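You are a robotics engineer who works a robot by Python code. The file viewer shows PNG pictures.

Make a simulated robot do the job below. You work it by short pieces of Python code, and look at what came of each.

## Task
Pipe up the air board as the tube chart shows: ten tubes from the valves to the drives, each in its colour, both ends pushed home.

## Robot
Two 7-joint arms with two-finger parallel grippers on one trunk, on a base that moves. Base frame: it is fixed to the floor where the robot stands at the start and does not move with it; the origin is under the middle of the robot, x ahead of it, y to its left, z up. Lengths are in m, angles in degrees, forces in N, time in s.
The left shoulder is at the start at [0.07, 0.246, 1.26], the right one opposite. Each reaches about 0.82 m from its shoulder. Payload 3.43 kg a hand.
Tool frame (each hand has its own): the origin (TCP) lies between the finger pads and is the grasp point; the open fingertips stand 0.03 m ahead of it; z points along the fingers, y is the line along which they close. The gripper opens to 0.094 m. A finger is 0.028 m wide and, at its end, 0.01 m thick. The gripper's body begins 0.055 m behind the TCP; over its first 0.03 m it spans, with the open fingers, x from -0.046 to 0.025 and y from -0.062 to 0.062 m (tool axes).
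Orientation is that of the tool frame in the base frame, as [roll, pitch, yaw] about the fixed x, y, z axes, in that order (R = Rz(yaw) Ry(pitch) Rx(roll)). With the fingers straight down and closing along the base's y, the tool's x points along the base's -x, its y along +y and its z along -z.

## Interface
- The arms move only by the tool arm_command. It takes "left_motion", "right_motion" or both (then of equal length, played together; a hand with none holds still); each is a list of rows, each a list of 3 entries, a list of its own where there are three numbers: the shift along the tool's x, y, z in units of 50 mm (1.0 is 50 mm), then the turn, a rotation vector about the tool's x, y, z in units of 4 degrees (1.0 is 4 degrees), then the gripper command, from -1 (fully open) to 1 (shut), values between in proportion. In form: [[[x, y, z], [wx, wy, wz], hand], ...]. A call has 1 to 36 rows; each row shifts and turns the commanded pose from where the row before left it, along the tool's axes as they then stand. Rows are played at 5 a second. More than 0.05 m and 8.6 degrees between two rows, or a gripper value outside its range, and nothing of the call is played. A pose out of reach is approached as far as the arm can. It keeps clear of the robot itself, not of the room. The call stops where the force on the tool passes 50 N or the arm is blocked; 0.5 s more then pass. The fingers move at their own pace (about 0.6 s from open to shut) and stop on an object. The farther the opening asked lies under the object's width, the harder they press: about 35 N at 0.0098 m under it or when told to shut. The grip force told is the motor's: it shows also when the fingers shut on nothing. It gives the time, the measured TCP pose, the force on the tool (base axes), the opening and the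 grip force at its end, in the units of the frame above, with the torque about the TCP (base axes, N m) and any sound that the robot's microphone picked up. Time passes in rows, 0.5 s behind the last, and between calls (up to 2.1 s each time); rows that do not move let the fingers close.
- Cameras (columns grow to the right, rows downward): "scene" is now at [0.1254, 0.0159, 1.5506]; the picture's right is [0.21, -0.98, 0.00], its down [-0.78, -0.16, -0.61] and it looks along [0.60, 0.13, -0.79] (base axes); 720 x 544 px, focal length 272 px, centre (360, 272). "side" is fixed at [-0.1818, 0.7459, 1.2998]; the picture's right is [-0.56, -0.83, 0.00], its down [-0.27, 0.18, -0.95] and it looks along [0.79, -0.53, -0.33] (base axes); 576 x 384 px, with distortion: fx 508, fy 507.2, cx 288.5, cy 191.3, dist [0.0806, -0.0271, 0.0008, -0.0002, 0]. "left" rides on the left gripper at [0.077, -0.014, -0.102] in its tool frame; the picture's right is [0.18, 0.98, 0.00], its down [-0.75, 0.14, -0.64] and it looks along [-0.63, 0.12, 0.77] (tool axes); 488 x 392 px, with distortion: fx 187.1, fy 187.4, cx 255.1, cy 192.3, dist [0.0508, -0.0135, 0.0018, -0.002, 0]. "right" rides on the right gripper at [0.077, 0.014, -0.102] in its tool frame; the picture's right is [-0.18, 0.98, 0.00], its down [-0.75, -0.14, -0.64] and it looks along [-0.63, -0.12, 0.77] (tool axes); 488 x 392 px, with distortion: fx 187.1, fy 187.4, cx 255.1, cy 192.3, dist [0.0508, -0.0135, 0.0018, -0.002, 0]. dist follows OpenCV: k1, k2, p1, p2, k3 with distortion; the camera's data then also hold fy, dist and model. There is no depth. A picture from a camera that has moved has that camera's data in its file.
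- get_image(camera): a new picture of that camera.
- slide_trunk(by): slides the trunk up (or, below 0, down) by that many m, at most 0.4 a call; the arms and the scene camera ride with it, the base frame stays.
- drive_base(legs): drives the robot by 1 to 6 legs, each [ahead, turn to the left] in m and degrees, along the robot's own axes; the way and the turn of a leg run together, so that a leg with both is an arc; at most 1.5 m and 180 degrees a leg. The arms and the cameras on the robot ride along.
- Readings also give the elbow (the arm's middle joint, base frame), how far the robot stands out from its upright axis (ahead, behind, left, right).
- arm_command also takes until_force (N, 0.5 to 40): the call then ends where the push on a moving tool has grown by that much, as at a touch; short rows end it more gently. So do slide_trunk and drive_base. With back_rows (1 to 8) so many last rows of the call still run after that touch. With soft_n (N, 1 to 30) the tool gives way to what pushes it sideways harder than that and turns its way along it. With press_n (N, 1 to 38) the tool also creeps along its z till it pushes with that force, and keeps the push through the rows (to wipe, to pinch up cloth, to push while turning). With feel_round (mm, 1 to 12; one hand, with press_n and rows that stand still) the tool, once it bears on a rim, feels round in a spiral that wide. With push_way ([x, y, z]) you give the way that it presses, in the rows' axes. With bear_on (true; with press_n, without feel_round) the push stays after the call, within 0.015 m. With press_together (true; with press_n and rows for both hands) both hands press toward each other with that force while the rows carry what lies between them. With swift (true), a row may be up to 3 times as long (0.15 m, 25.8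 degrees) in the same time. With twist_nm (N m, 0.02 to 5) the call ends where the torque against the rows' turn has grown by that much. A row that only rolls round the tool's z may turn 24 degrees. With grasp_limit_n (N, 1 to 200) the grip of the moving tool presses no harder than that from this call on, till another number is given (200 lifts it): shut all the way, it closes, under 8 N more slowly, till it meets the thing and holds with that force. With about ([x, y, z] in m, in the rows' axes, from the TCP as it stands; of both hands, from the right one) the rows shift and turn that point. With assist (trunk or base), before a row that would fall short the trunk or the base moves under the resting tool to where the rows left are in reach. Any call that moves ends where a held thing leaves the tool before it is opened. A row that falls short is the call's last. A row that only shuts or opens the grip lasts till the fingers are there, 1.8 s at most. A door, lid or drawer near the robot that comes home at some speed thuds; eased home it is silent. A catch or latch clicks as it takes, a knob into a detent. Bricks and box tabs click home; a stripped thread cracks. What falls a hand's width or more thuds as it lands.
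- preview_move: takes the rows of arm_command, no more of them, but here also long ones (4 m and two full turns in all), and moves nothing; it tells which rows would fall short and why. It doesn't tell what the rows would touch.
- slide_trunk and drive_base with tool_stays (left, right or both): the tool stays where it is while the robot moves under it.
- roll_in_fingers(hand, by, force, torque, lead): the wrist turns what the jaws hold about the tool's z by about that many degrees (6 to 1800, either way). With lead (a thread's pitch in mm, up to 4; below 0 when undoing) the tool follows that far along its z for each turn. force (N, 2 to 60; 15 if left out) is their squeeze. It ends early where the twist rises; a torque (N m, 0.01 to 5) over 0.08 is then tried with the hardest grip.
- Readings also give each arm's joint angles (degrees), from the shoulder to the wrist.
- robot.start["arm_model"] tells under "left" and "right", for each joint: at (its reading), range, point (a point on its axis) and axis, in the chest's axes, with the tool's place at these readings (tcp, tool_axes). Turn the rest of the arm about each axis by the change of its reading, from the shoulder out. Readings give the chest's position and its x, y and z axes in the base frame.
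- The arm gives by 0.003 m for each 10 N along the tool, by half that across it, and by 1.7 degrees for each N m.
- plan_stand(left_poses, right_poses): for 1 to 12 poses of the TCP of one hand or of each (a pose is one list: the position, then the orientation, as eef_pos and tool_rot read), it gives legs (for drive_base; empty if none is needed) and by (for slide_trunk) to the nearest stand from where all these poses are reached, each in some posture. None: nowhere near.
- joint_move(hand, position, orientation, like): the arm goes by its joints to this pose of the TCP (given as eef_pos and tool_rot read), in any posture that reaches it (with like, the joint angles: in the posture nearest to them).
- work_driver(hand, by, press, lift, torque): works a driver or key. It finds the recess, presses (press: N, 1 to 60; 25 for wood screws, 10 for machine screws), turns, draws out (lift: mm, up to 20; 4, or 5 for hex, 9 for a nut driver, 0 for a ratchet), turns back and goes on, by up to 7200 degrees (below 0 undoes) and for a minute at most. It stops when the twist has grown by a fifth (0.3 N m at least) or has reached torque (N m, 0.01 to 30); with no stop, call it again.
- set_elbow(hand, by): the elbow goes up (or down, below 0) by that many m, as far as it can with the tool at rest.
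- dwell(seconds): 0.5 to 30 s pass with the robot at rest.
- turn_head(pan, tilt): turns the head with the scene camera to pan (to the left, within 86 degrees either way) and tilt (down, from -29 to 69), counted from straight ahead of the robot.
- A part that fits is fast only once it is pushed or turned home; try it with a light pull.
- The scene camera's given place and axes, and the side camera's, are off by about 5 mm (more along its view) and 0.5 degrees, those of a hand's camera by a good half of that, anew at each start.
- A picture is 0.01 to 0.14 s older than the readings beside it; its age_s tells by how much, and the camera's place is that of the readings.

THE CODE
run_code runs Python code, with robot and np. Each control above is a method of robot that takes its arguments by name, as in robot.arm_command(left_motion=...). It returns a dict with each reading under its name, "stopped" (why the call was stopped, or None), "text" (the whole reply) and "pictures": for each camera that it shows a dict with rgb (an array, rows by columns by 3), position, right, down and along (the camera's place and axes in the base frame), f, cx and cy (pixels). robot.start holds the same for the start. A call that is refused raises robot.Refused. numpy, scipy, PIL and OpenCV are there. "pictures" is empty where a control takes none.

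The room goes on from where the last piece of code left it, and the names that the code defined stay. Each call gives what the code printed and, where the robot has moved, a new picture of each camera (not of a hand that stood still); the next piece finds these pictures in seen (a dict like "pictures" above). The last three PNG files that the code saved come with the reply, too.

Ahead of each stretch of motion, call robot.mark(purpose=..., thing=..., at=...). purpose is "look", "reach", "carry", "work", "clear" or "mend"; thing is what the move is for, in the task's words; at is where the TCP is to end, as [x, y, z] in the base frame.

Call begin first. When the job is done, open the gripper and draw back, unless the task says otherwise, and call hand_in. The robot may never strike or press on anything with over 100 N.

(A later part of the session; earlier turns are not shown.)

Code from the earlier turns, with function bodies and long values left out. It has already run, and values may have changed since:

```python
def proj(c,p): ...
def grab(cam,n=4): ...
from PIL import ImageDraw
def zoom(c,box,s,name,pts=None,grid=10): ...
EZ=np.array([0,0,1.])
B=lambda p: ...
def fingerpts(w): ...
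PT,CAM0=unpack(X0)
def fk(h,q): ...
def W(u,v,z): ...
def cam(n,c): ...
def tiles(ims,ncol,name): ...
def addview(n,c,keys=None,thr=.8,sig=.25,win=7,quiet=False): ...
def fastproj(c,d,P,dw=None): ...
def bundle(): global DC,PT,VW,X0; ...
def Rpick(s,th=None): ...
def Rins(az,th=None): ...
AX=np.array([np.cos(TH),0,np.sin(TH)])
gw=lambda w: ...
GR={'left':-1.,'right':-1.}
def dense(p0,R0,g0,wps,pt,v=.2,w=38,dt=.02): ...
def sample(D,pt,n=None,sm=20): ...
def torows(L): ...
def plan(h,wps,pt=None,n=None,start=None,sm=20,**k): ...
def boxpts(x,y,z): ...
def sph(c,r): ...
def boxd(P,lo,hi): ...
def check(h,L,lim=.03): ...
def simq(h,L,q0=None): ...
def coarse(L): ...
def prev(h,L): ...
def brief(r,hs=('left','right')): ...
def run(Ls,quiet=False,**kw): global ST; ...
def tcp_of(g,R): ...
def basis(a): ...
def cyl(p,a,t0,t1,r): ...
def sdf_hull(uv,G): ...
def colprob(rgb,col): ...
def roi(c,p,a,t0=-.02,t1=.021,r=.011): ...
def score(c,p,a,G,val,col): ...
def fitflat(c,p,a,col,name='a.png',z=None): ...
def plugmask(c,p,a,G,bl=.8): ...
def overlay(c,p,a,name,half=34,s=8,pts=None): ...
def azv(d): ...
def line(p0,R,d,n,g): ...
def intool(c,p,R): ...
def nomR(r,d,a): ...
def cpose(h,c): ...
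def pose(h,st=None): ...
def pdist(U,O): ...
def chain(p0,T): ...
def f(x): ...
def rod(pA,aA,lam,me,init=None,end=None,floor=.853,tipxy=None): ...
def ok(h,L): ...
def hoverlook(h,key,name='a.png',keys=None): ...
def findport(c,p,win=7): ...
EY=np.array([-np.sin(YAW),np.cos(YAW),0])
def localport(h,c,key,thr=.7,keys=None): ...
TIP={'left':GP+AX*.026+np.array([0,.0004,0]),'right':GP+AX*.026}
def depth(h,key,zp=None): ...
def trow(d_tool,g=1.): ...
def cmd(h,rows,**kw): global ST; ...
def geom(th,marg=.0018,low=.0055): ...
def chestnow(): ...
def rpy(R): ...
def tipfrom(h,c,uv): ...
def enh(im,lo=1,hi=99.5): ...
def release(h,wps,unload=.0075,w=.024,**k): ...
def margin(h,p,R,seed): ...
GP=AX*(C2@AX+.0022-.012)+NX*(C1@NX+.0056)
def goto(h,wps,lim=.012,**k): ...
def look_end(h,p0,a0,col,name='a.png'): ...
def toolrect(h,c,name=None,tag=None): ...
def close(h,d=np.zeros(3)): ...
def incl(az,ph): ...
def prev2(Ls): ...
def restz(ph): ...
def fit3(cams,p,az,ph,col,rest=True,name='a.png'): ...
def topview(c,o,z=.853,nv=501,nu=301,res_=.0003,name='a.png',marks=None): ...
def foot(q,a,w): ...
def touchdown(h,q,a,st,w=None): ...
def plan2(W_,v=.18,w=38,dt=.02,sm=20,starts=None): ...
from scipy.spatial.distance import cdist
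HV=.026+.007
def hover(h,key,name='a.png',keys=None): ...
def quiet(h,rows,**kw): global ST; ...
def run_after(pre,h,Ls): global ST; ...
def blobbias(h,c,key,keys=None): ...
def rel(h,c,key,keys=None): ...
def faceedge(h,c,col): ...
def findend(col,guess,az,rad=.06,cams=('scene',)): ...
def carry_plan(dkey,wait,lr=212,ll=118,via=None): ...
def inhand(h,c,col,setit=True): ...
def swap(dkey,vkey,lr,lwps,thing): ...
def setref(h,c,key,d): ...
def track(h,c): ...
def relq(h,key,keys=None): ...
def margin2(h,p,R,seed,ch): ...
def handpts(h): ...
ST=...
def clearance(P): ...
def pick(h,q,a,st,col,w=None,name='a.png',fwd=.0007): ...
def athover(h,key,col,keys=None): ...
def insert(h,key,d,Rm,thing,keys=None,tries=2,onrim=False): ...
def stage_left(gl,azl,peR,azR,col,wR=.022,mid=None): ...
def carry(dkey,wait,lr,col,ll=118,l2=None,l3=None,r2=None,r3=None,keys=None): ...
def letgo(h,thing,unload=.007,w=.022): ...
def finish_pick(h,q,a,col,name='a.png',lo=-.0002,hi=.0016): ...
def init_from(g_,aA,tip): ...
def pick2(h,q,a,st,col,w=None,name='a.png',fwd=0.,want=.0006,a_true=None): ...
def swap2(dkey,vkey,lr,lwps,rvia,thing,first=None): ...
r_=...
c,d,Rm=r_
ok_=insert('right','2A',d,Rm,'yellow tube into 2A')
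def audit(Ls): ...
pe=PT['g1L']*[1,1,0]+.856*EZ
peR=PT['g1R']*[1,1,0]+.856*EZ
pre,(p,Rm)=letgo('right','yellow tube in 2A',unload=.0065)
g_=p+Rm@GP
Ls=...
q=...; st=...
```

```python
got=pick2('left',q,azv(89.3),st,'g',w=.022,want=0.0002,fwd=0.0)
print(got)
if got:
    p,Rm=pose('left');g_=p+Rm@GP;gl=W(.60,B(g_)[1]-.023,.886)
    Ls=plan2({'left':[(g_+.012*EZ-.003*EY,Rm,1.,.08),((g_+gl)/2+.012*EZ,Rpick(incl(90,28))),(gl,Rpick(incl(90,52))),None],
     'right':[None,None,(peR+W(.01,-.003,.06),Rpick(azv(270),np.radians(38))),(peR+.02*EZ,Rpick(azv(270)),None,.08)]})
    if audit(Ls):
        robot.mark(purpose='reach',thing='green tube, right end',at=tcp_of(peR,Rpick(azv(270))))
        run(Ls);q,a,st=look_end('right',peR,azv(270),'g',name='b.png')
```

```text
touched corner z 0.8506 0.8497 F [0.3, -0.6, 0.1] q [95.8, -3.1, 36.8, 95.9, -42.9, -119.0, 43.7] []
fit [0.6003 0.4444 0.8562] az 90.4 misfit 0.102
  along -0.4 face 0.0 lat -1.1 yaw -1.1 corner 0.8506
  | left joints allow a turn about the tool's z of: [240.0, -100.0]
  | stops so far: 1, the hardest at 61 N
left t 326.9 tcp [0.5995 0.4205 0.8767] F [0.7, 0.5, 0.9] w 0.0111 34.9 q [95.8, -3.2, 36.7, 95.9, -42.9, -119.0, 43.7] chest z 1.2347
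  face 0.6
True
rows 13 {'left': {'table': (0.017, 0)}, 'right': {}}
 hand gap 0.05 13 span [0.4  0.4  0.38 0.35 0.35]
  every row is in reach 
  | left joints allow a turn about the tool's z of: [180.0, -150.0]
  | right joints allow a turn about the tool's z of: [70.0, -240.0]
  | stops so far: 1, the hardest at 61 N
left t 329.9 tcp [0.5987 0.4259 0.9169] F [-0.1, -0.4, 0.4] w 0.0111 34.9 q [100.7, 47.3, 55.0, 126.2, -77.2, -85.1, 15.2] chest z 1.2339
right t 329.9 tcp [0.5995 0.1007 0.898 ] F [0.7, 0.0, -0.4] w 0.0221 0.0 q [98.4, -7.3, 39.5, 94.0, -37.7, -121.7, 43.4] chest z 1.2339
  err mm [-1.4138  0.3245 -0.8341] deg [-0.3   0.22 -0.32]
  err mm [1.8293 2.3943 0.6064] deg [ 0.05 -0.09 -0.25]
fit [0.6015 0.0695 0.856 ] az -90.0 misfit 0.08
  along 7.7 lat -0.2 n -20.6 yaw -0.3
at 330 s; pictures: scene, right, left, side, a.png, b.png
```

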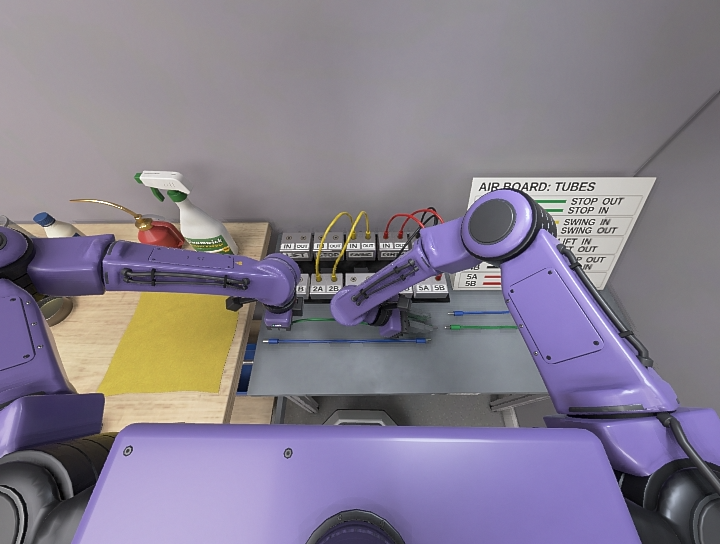

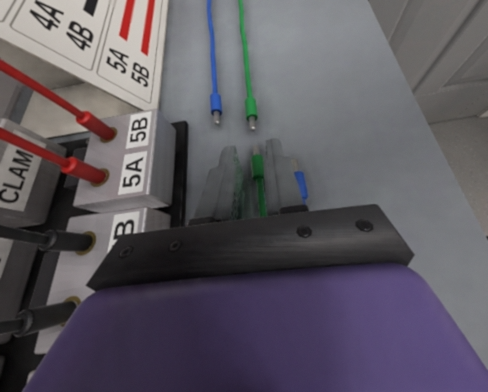

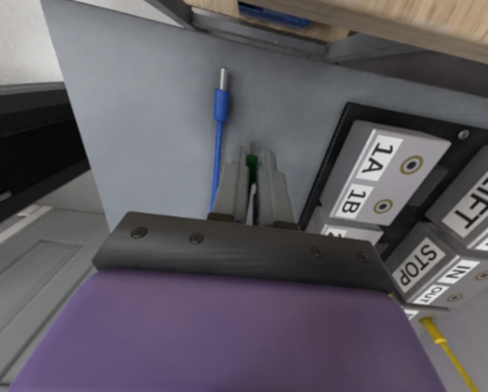

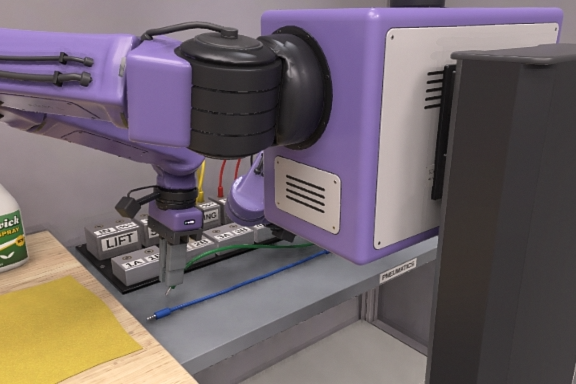

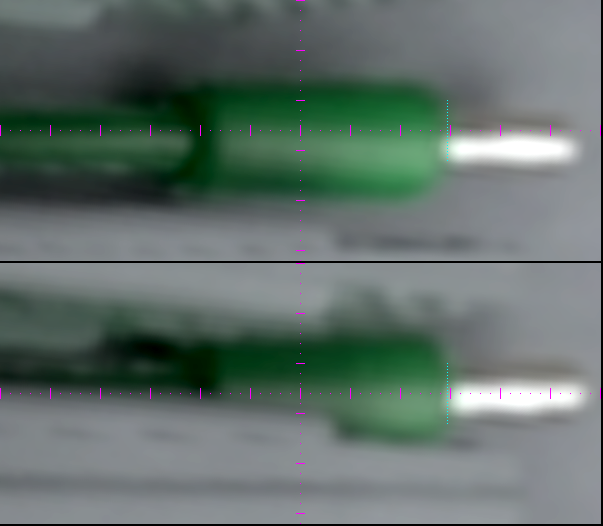

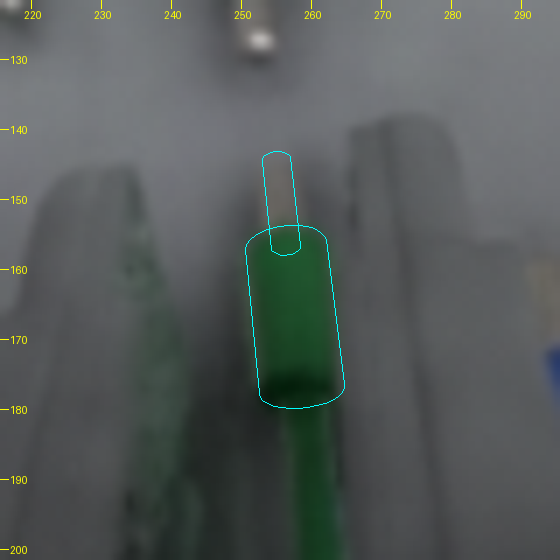

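```python
print(pick2('right',q,a,st,'g',w=.022,want=0.0004,fwd=0.001))
```

```text
touched corner z 0.8501 0.8503 F [-0.2, -0.1, -0.1] q [95.5, -6.9, 37.8, 92.9, -41.5, -119.6, 42.6] []
fit [0.6007 0.0705 0.8557] az -89.7 misfit 0.117
  along -3.0 face -2.7 lat -1.0 yaw 0.0 corner 0.8501
  | right joints allow a turn about the tool's z of: [80.0, -240.0]
  | stops so far: 1, the hardest at 61 N
right t 333.5 tcp [0.5984 0.0947 0.8781] F [0.1, -1.6, -0.4] w 0.011 34.7 q [95.5, -7.3, 37.8, 92.5, -41.1, -119.7, 42.5] chest z 1.2339
  face -1.3
True
at 334 s; pictures: scene, right, side, a.png
```

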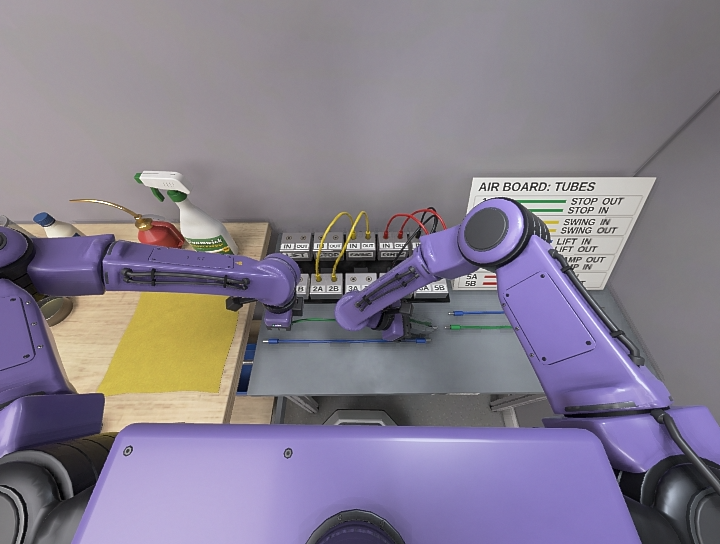

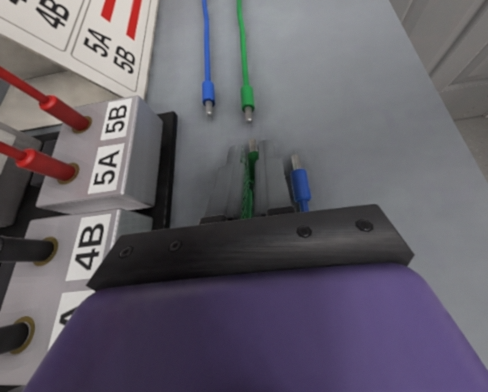

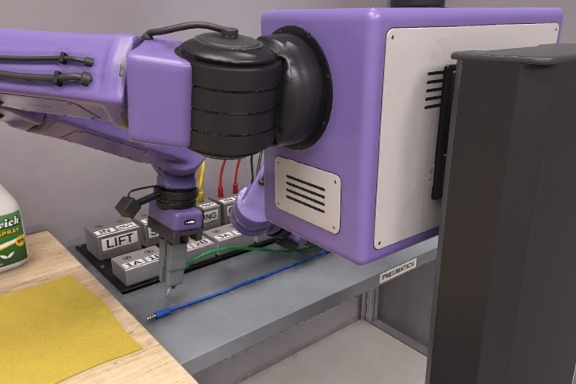

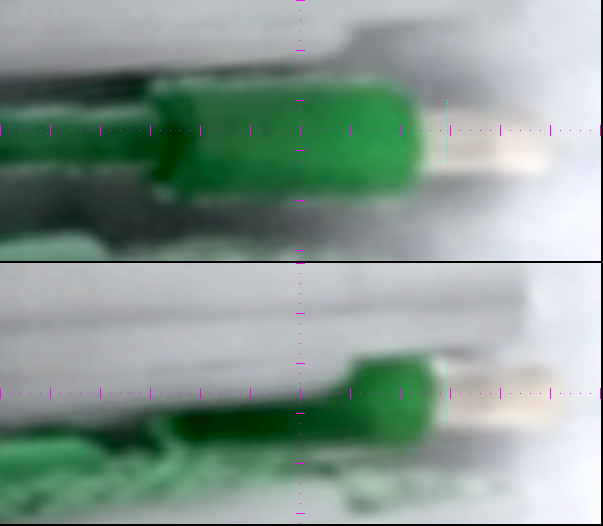

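```python
def crosscheck(h,key,others,name='b.png'):
    p,Rm=pose(h);t=p+Rm@TIP[h];ims=[]
    for n,hf,s in others:
        cs=cam(n,grab(n,5));u=proj(cs,t);box=(int(u[0])-hf,int(u[1])-hf,int(u[0])+hf,int(u[1])+hf)
        pts=proj(cs,np.array([PT[key],t,t-.014*(Rm@AX)]))
        im=enh(zoom(cs,box,s,None,grid=0));dr=ImageDraw.Draw(im)
        for x in (pts+.5-box[:2])*s: dr.line([x[0]-3,x[1],x[0]+3,x[1]],fill=(255,0,255));dr.line([x[0],x[1]-3,x[0],x[1]+3],fill=(255,0,255))
        ims.append(np.array(im.resize((400,400))))
    tiles(ims,len(ims),name)
r_=carry('STOP OUT',W(.63,.31,.99),212,'green',ll=118,l2=W(.60,.42,.955),l3=W(.73,.45,1.0),r2=W(.575,.12,.945),r3=W(.595,.22,.985))
if r_ is not None: crosscheck('left','STOP OUT',(('right',16,16),('scene',12,21),('side',14,18)))
```

```text
rows 26 {'left': {}, 'right': {'table': (0.017, 0)}}
 hand gap 0.046 3 span [0.35 0.34 0.32 0.31 0.29 0.27 0.23 0.23 0.23]
  every row is in reach 
  | left joints allow a turn about the tool's z of: [170.0, -250.0]
  | right joints allow a turn about the tool's z of: [70.0, -280.0]
  | stops so far: 1, the hardest at 61 N
left t 339.3 tcp [0.8475 0.3348 0.97  ] F [-0.8, 0.7, -1.2] w 0.0111 34.6 q [94.5, 33.1, 66.9, 80.1, -57.7, -49.0, -10.0] chest z 1.2343
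right t 339.3 tcp [0.6122 0.3004 1.0128] F [0.4, 0.4, 0.4] w 0.011 34.7 q [99.1, 19.1, 73.3, 124.1, -99.3, -78.6, 103.8] chest z 1.2343
  err mm [1.6013 1.123  1.3572] deg [ 0.02 -0.03 -0.11]
  err mm [ 0.3262  0.4673 -1.2049] deg [-0.03 -0.11 -0.  ]
  in hand: face 0.1 lat -0.6
  blob bias mm [ 0.002  -0.0074  0.0096]
  ports used ['3A', '3B', 'LIFT OUT', 'STOP IN', 'STOP OUT'] shift [ 0.1513 -0.8397  0.3122] res 0.6
  port minus tip (u,v,z) mm [ -1.5   -1.58 -11.33]  lateral -2.07  toward camera -0.7
at 344 s; pictures: scene, right, left, side, a.png, b.png
```

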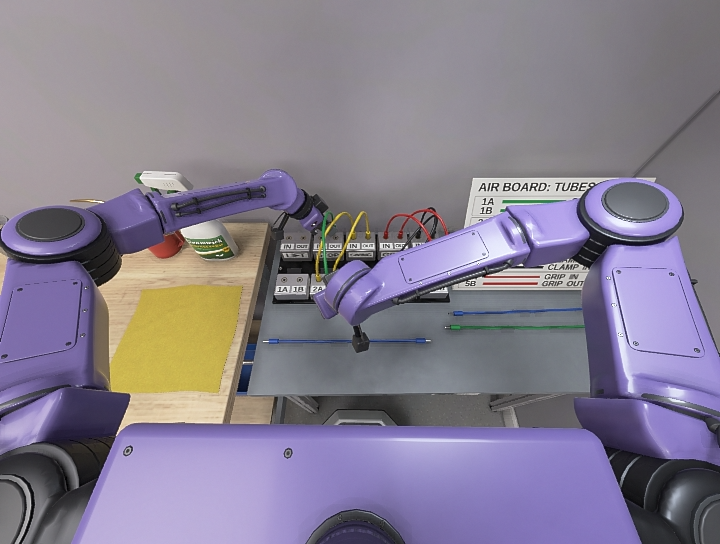

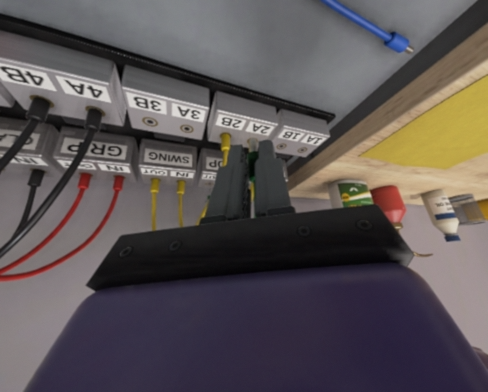

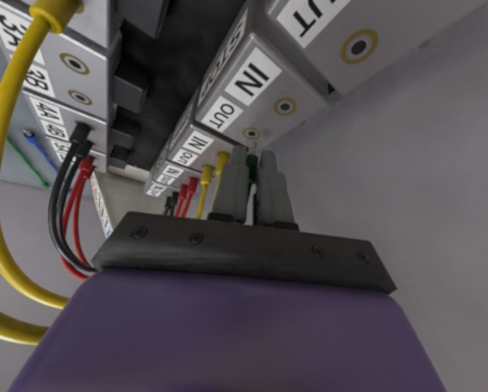

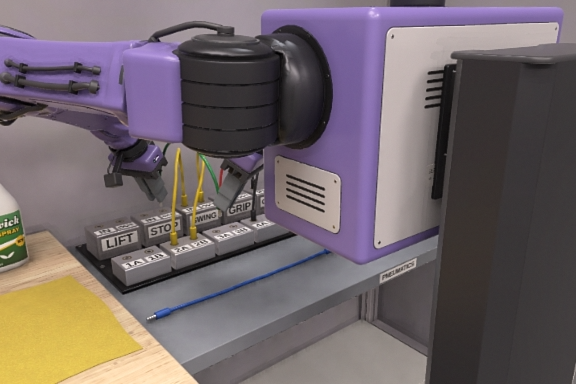

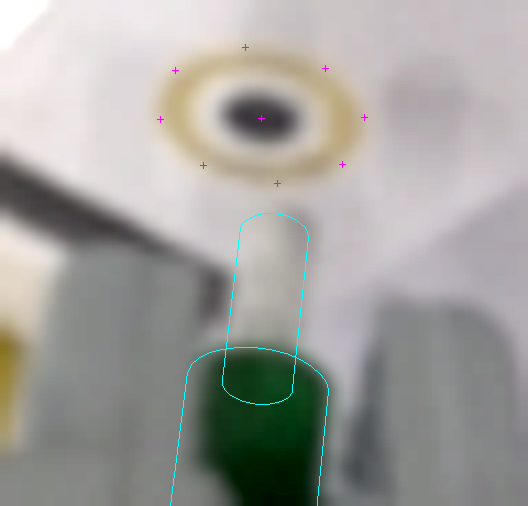

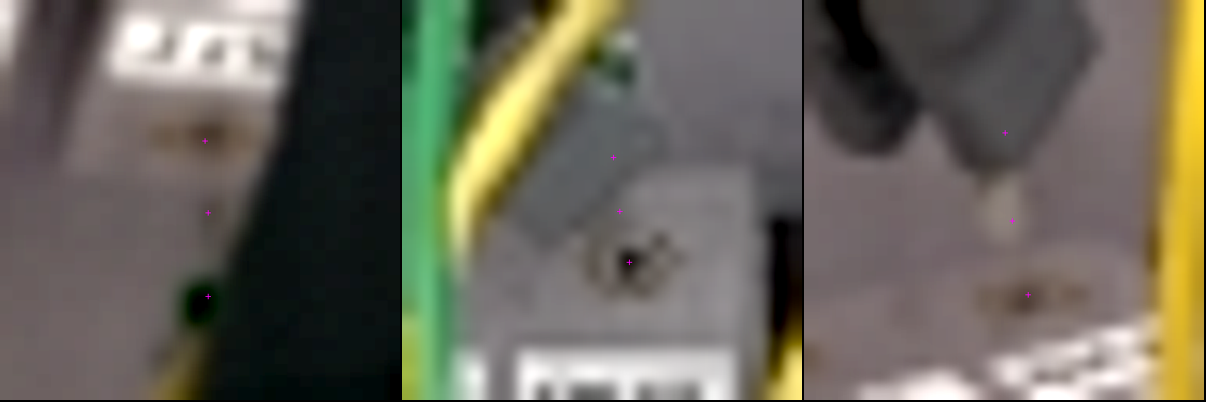

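```python
c,d,Rm=r_
ok_=insert('left','STOP OUT',d,Rm,'green tube into STOP OUT');print(ok_)
_=hover('left','STOP OUT')
```

```text
left done F [0.2, 0.0, -0.2] []
ports used ['3A', '3B', 'LIFT OUT', 'STOP IN']   lateral 0.87  toward camera -0.94 z -1.89
  tracked: lateral 0.93 toward camera -1.05 z -2.03 n 8152 misfit 0.13
   left done F [-1.6, 1.1, 4.4] []
ports used ['3A', '3B', 'LIFT OUT', 'STOP IN']   lateral 0.22  toward camera 1.44 z 7.45
  tracked: lateral 0.29 toward camera 1.44 z 7.4 n 7420 misfit 0.13
   left done F [-4.2, 4.7, 19.4] ['heard: snap']
ports used ['3A', '3B', 'LIFT OUT', 'STOP IN']   lateral 0.25  toward camera 1.3 z 14.14
  tracked: lateral 0.17 toward camera 1.39 z 14.2 n 6516 misfit 0.14
True
  ports used ['3A', '3B', 'LIFT OUT', 'STOP IN'] shift [ 0.1335  0.3172 -1.0409] res 1.1
  port minus tip (u,v,z) mm [-0.45  1.23 14.15]  lateral 0.25  toward camera 1.3
at 352 s; pictures: scene, left, side, a.png
```

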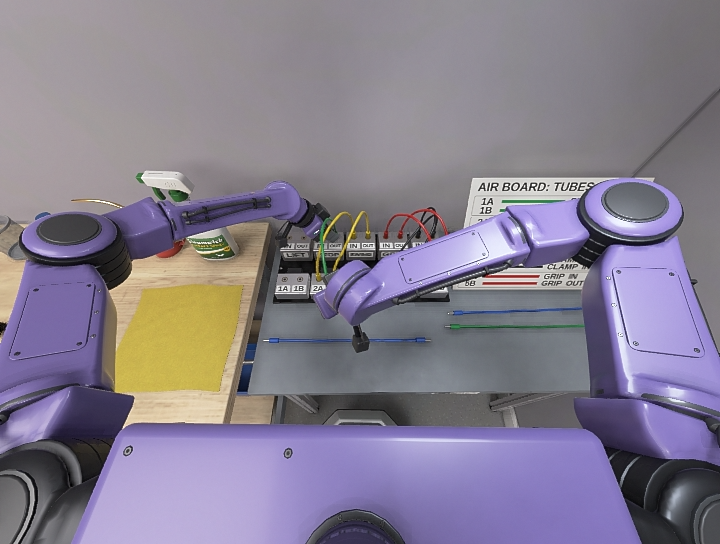

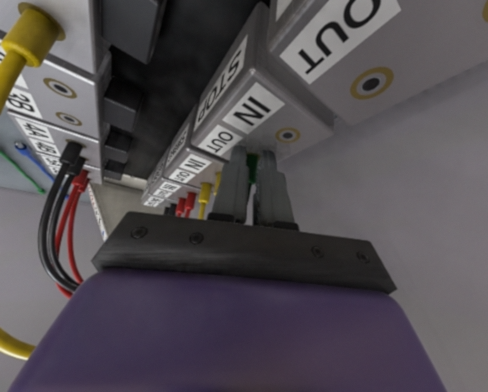

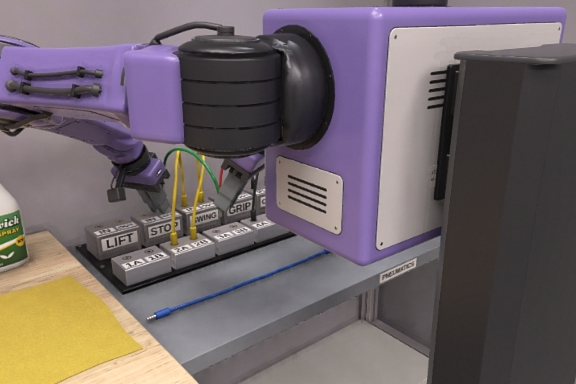

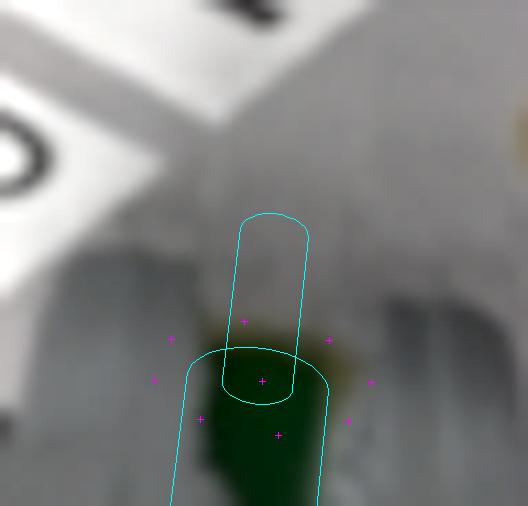

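```python
def swap3(dkey,vkey,lr,lw,rw,thing,dry=False):
    p,Rm=pose('left');GR['left']=gw(.022);g=p+Rm@GP;pv=PT[vkey];Ri=Rins(lr)
    rw=[None]+rw+[(pv+azv(lr)*.014+EZ*.072,Ri),(pv+EZ*.05,Ri,1.,.1),(pv+EZ*(HV+.002),Ri,1.,.05)];lw=[(g-Rm[:,2]*.03+EY*.005,Rm,None,.1)]+lw;lw+=[None]*(len(rw)-len(lw))
    Ls=plan2({'left':lw,'right':rw})
    if not audit(Ls) or dry: GR['left']=1.;return False
    pre,_=letgo('left',thing+' in '+dkey);run_after(pre,'left',Ls);return not ST['stopped']
if swap3('STOP OUT','1A',205,[(W(.815,.41,1.005),Rins(123)),(W(.67,.52,1.025),Rins(122)),(W(.60,.585,1.0),Rins(105,np.radians(75)))],[None,(W(.635,.36,.985),Rins(208))],'green tube'):
    r_=athover('right','1A','g');crosscheck('right','1A',(('left',16,16),('scene',12,21),('side',14,18)))
```

```text
rows 18 {'left': {}, 'right': {}}
 hand gap 0.115 14 span [0.24 0.22 0.2  0.17 0.16 0.19 0.2 ]
  every row is in reach 
  | left joints allow a turn about the tool's z of: [160.0, -190.0]
  | right joints allow a turn about the tool's z of: [80.0, -260.0]
  | stops so far: 1, the hardest at 61 N
left t 357.5 tcp [0.5967 0.5974 1.0322] F [0.1, 0.0, 0.2] w 0.0223 0.0 q [117.8, 102.8, 60.6, 130.4, -55.4, -98.9, -14.9] chest z 1.2368
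right t 357.5 tcp [0.7081 0.4399 0.946 ] F [-1.1, 0.6, -0.9] w 0.011 34.3 q [85.7, -10.8, 72.8, 75.9, -100.2, -71.6, 92.7] chest z 1.2368
  in hand: face -1.1 lat -0.1
  blob bias mm [ 0.0599 -0.2005 -0.0171]
  ports used ['1A', '1B'] shift [ 2.0007  0.8196 -0.0557] res 0.7
  port minus tip (u,v,z) mm [ 0.34  2.76 -8.82]  lateral 2.31  toward camera -1.5
at 357 s; pictures: scene, right, left, side, a.png, b.png
```

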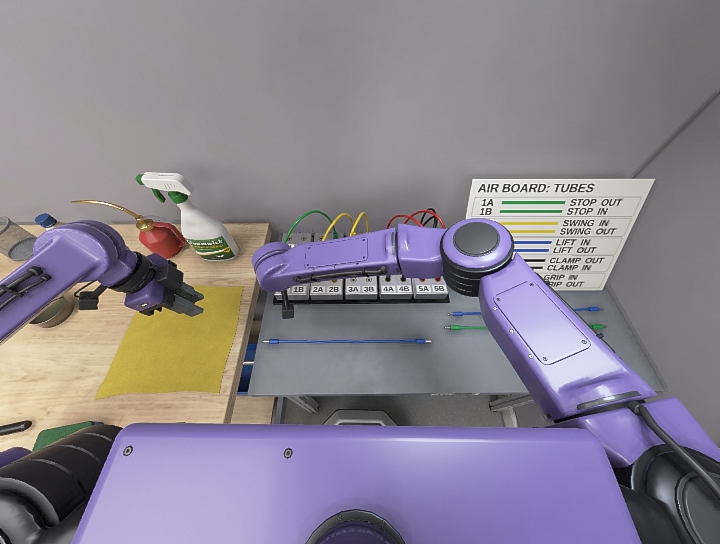

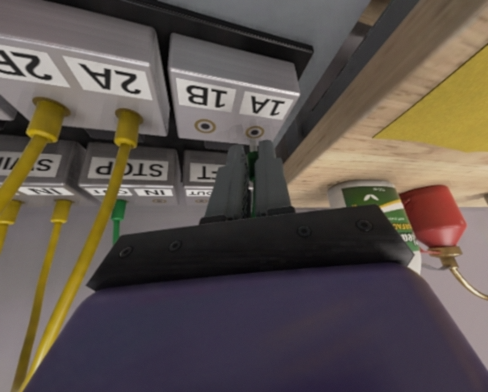

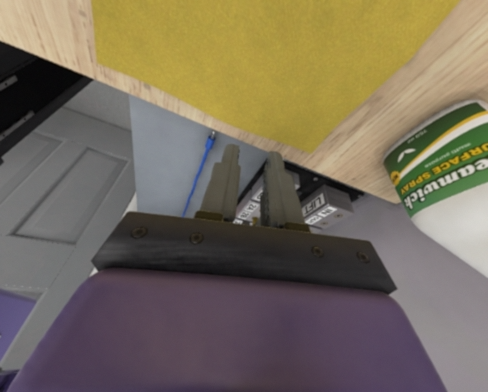

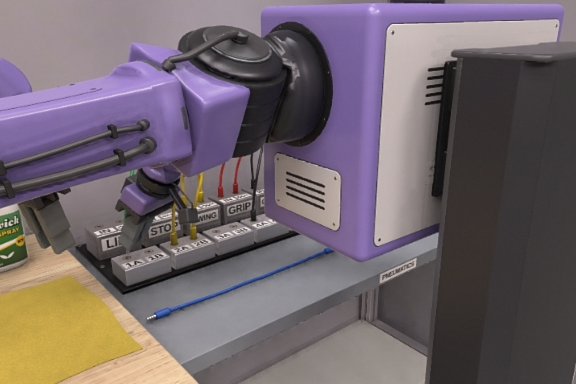

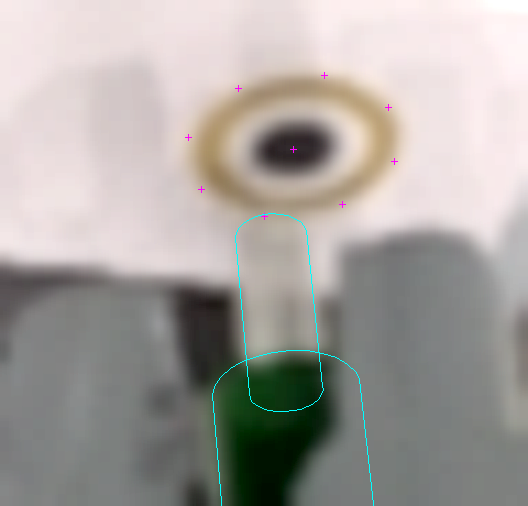

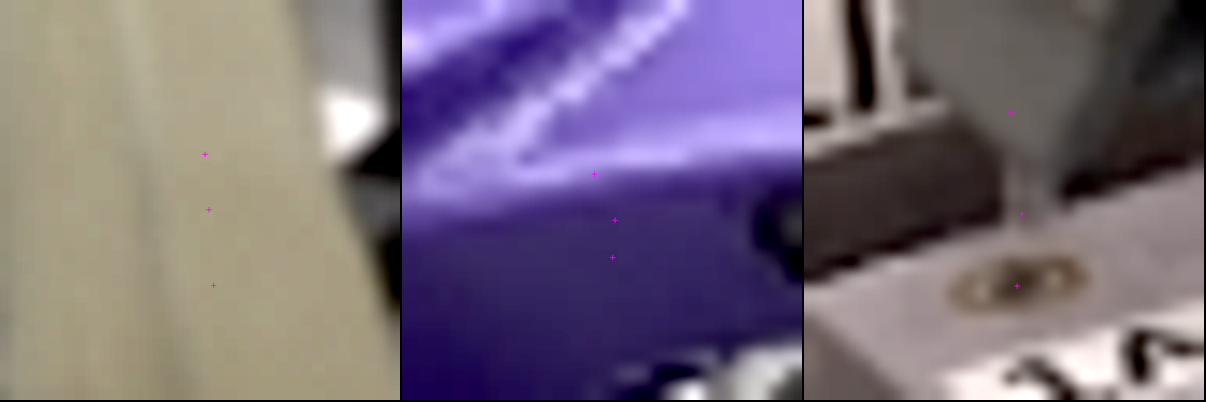

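```python
c,d,Rm=r_
ok_=insert('right','1A',d,Rm,'green tube into 1A');print(ok_)
_=hover('right','1A')
```

```text
right done F [-0.3, 0.2, 0.1] []
ports used ['1B']   lateral 0.33  toward camera 1.21 z -1.84
  tracked: lateral -0.22 toward camera 0.16 z -2.78 n 5437 misfit 0.11
   right done F [-0.2, -0.8, 4.2] []
ports used ['1B']   lateral 0.64  toward camera 1.15 z 8.36
  tracked: lateral -0.06 toward camera -0.18 z 7.31 n 4370 misfit 0.12
   right done F [1.0, -0.9, 19.0] ['heard: snap']
ports used ['1B']   lateral 0.2  toward camera 0.21 z 14.02
  tracked: lateral -0.19 toward camera -0.28 z 13.62 n 3870 misfit 0.15
True
  ports used ['1B'] shift [1.4164 0.4424 0.6326] res 0.2
  port minus tip (u,v,z) mm [-0.27  0.08 14.02]  lateral 0.2  toward camera 0.21
at 362 s; pictures: scene, right, side, a.png
```

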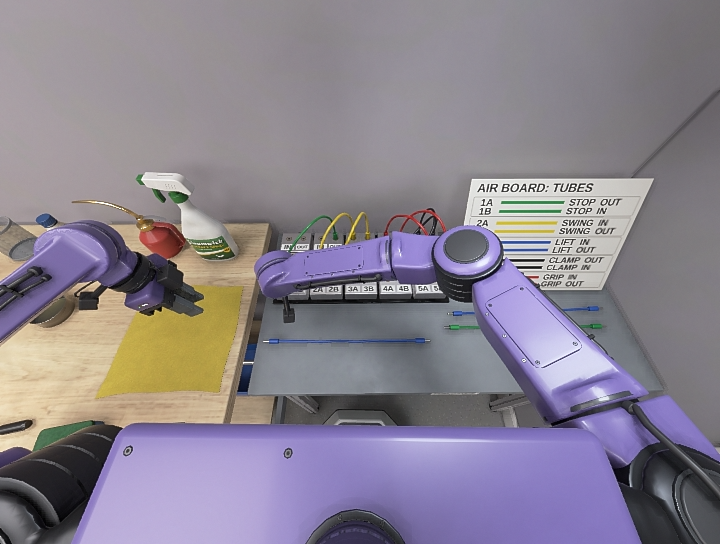

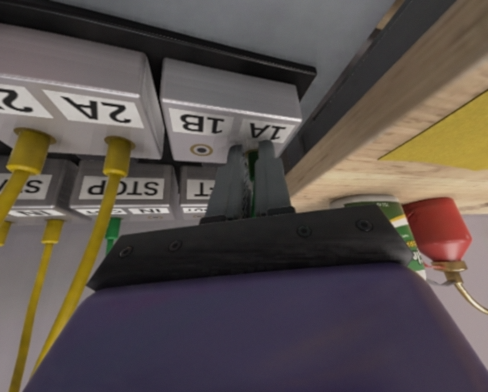

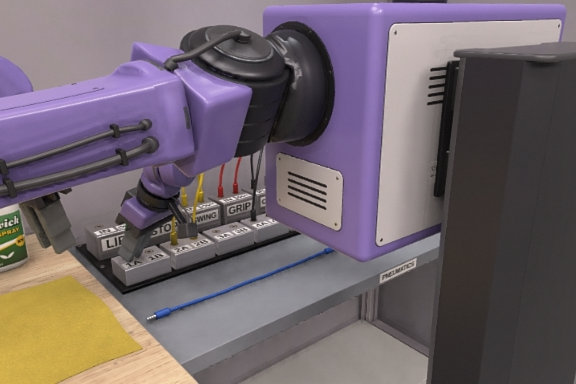

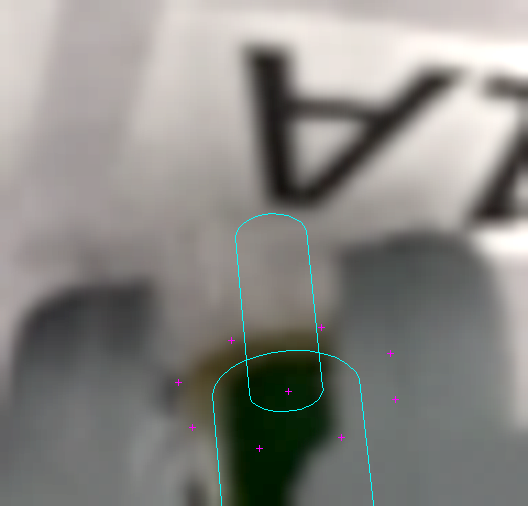

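```python
pe=PT['g2R']*[1,1,0]+.856*EZ;print(B(pe))
p,Rm=pose('right');GR['right']=gw(.022);g_=p+Rm@GP
Ls=plan2({'right':[(g_-Rm[:,2]*.035,Rm,None,.1),(W(.635,.37,.97),Rins(215)),(W(.60,.05,.985),Rins(245,np.radians(85))),(pe+W(0,.08,.085),Rpick(azv(268),np.radians(30))),(pe+.02*EZ,Rpick(azv(270)),None,.1)]},v=.25)
GR['right']=1.
audit(Ls);Q=simq('right',Ls['right']);print(Q[::4].round(0))
```

```text
[ 0.5981 -0.3677  0.856 ]
rows 25 {'right': {}}
  every row is in reach 
[[  83.  -12.   71.   73. -104.  -69.   92.    0.]
 [  89.    0.   75.   98. -102.  -77.   99.    0.]
 [ 100.   35.   71.  129.  -87.  -73.   69.    0.]
 [ 109.   68.   63.  134.  -65.  -89.   24.    0.]
 [ 111.   86.   57.  127.  -72. -111.   -3.    0.]
 [ 104.   91.   54.  116.  -99. -108.  -22.    0.]
 [  95.   78.   43.  105. -115. -108.   -7.    0.]]
at 362 s; pictures: scene, side
```

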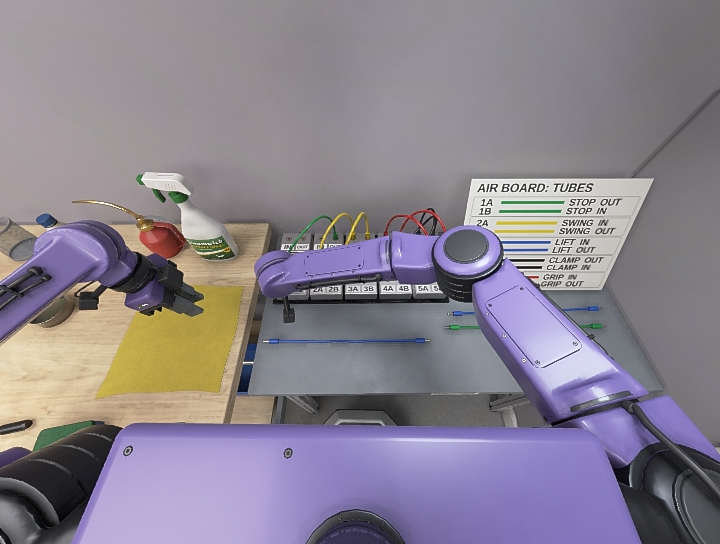

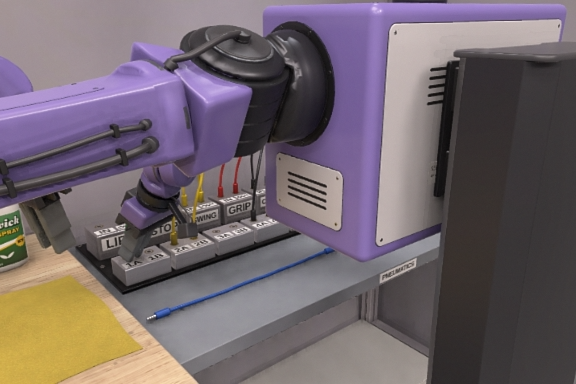

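```python
def elbows(h,Q):
    c=np.array(ST['chest position']);Rc=np.array(ST['chest axes']).T
    return np.array([B(c+Rc@fk(h,q[:7])[2][3]) for q in Q])
print(elbows('right',Q)[::2].round(3))
print(B(np.array(ST['right_elbow'])))
```

```text
[[ 0.566  0.086  1.193]
 [ 0.57   0.076  1.198]
 [ 0.581  0.023  1.226]
 [ 0.575 -0.058  1.255]
 [ 0.538 -0.146  1.272]
 [ 0.478 -0.216  1.277]
 [ 0.414 -0.258  1.268]
 [ 0.368 -0.277  1.253]
 [ 0.33  -0.285  1.237]
 [ 0.303 -0.287  1.226]
 [ 0.307 -0.287  1.225]
 [ 0.333 -0.284  1.225]
 [ 0.367 -0.277  1.223]]
[0.5661 0.0891 1.1971]
at 362 s; pictures: none, as the robot has not moved
```

```python
pre,_=letgo('right','green tube in 1A',unload=.0065)
run_after(pre,'right',Ls)
if not ST['stopped']:
    robot.mark(purpose='reach',thing='second green tube, right end',at=tcp_of(pe,Rpick(azv(270))))
    q,a,st=look_end('right',pe,azv(270),'g')
```

```text
| right joints allow a turn about the tool's z of: [180.0, -170.0]
  | stops so far: 1, the hardest at 61 N
right t 368.7 tcp [ 0.5924 -0.3434  0.9006] F [-0.5, -0.3, -0.6] w 0.0219 0.0 q [98.5, 77.3, 37.7, 105.1, -115.0, -108.6, -4.9] chest z 1.2385
fit [ 0.6005 -0.3691  0.856 ] az -90.1 misfit 0.035
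  along 0.6 lat -8.1 n -23.1 yaw -0.0
at 369 s; pictures: scene, right, side, a.png
```

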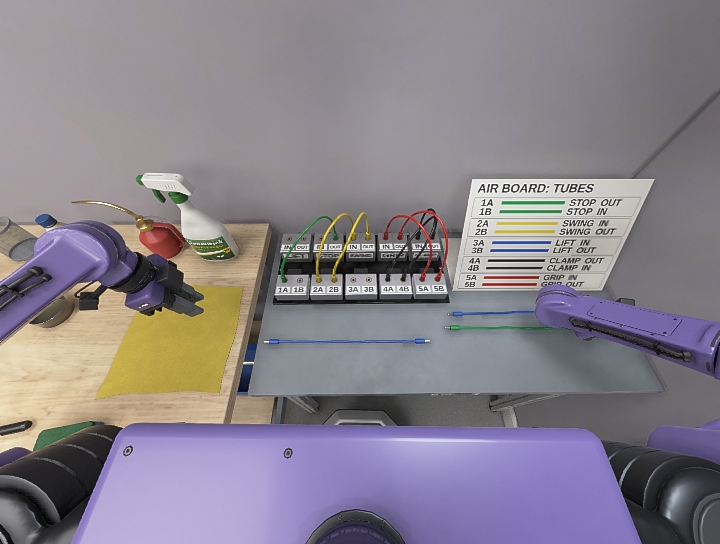

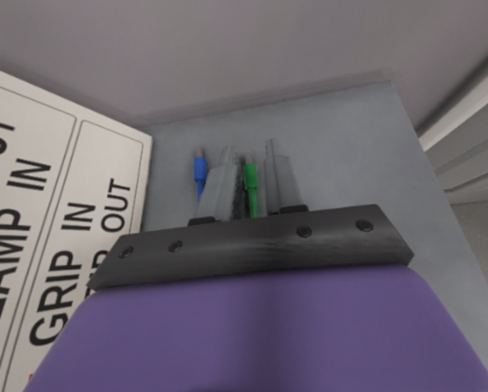

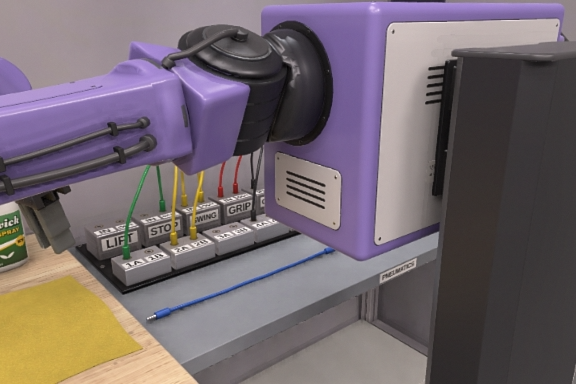

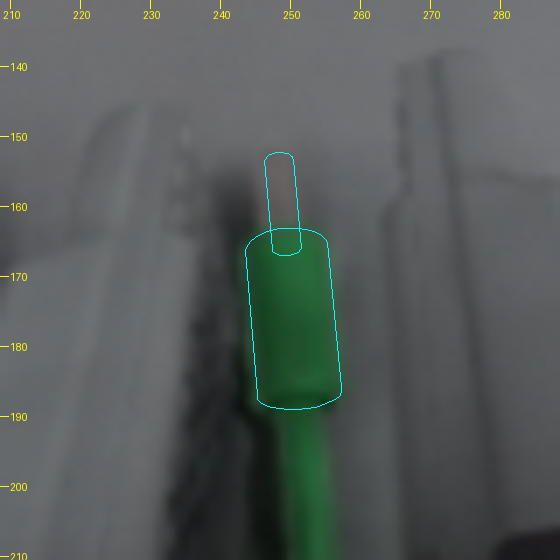

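```python
got=pick2('right',q,a,st,'g',w=.022,want=0.0006,fwd=-0.001);print(got)
if got:
    p,Rm=pose('right');g_=p+Rm@GP
    Ls=plan2({'right':[(g_+.012*EZ+.003*EY,Rm,1.,.08),(W(.603,-.31,.878),Rpick(incl(267,22))),(W(.608,-.10,.88),Rpick(incl(265,30)))]},v=.16)
    if audit(Ls):
        robot.mark(purpose='carry',thing='green tube toward the left hand',at=tcp_of(W(.61,.06,.885),Rpick(incl(270,52))))
        run(Ls)
        qL,aL=findend('g',W(.605,.26,0),90)
        cs=cam('scene',grab('scene',4));topview(cs,W(.62,.2,0),nv=1101,nu=301,res_=.0006,name='b.png')
```

```text
touched corner z 0.8505 0.8514 F [-0.4, 0.5, 0.9] q [94.8, 71.7, 36.7, 100.5, -114.7, -104.0, -2.4] []
fit [ 0.6001 -0.3694  0.8561] az -89.8 misfit 0.063
  along 1.7 face 2.6 lat -0.4 yaw -0.3 corner 0.8505
  | right joints allow a turn about the tool's z of: [170.0, -180.0]
  | stops so far: 1, the hardest at 61 N
right t 372.3 tcp [ 0.601  -0.3443  0.8762] F [-0.4, 0.1, 0.0] w 0.0113 35.3 q [94.8, 71.6, 36.8, 100.2, -114.8, -103.8, -2.7] chest z 1.2385
  face 2.6
True
rows 13 {'right': {'table': (0.017, 0)}}
  every row is in reach 
  | right joints allow a turn about the tool's z of: [160.0, -180.0]
  | stops so far: 1, the hardest at 61 N
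right t 375.5 tcp [ 0.6075 -0.0919  0.9123] F [-0.2, -0.9, -0.3] w 0.0113 35.1 q [105.6, 56.8, 43.1, 121.2, -80.1, -102.2, 13.8] chest z 1.2385
  err mm [-0.7799 -2.6489  1.1361] deg [ 0.28 -0.29 -0.22]
fit [0.6026 0.2579 0.857 ] az 94.8 misfit 0.039
at 376 s; pictures: scene, right, side, a.png, b.png
```

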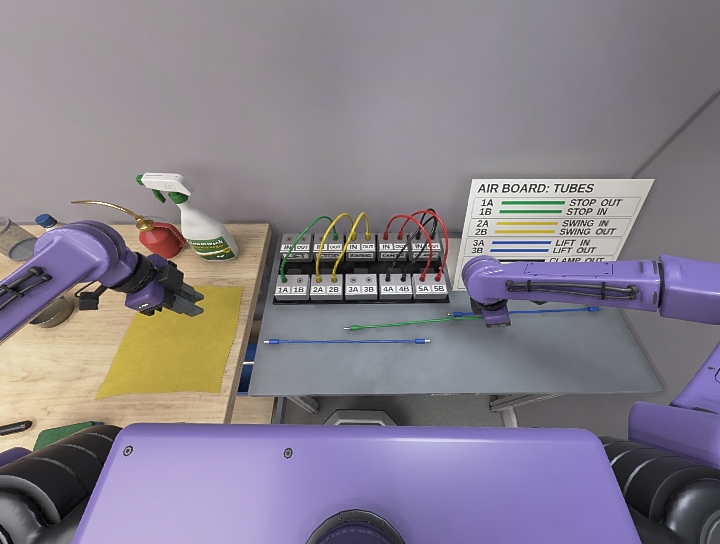

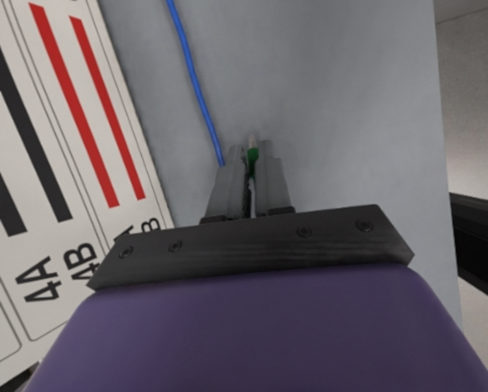

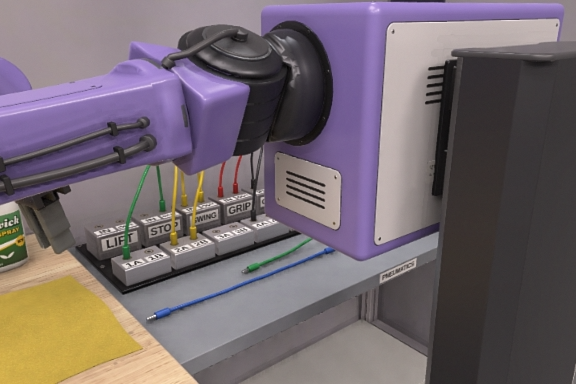

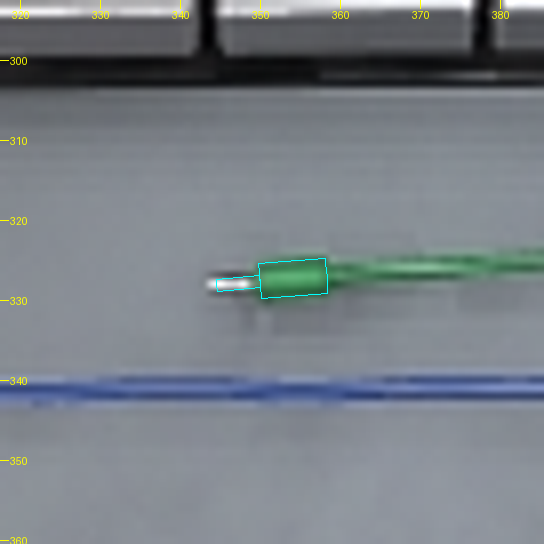

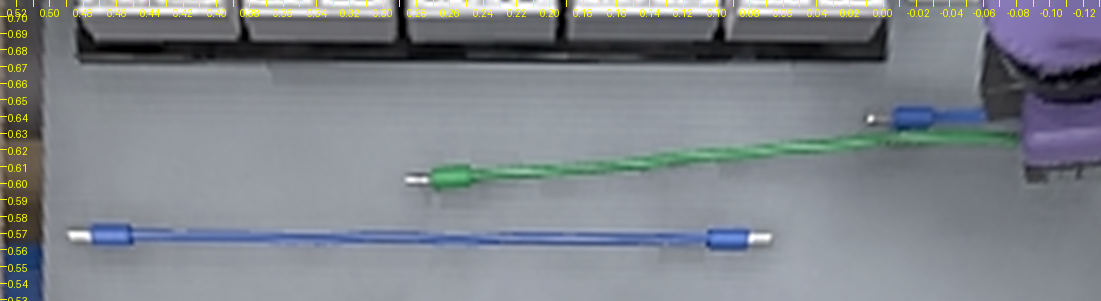

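```python
pe=W(.602,.413,.856);az=92
Ls=plan2({'right':[(W(.607,.0,.882),Rpick(incl(266,38))),(W(.606,.065,.886),Rpick(incl(268,52))),None,None],
 'left':[(W(.605,.52,.99),Rins(97,np.radians(95))),(pe+W(.003,.025,.09),Rpick(azv(az),np.radians(28))),(pe+W(.001,.003,.045),Rpick(azv(az),np.radians(50))),(pe+.02*EZ,Rpick(azv(az)),None,.08)]},v=.16)
if audit(Ls):
    robot.mark(purpose='reach',thing='second green tube, left end',at=tcp_of(pe,Rpick(azv(az))))
    run(Ls)
    q,a,st=look_end('left',pe,azv(az),'g')
```

```text
rows 14 {'right': {}, 'left': {}}
 hand gap 0.051 14 span [0.7  0.6  0.46 0.37 0.35]
  every row is in reach 
  | left joints allow a turn about the tool's z of: [250.0, -80.0]
  | right joints allow a turn about the tool's z of: [150.0, -180.0]
  | stops so far: 1, the hardest at 61 N
right t 378.8 tcp [0.606  0.0646 0.9178] F [-0.4, 0.1, -0.3] w 0.0113 35.2 q [97.6, 46.0, 56.9, 122.5, -78.0, -85.3, 13.5] chest z 1.2448
left t 378.8 tcp [0.6039 0.3915 0.8973] F [-0.3, -0.2, -0.3] w 0.0223 0.1 q [95.7, -6.3, 39.2, 91.1, -36.1, -122.5, 45.1] chest z 1.2448
  err mm [0.0159 0.7501 0.7577] deg [-0.06  0.04  0.13]
  err mm [-0.7593  0.4791 -1.045 ] deg [0.05 0.07 0.17]
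fit [0.6105 0.4142 0.856 ] az 91.4 misfit 0.074
  along 0.3 lat 9.4 n -19.0 yaw 0.7
at 379 s; pictures: scene, right, left, side, a.png
```

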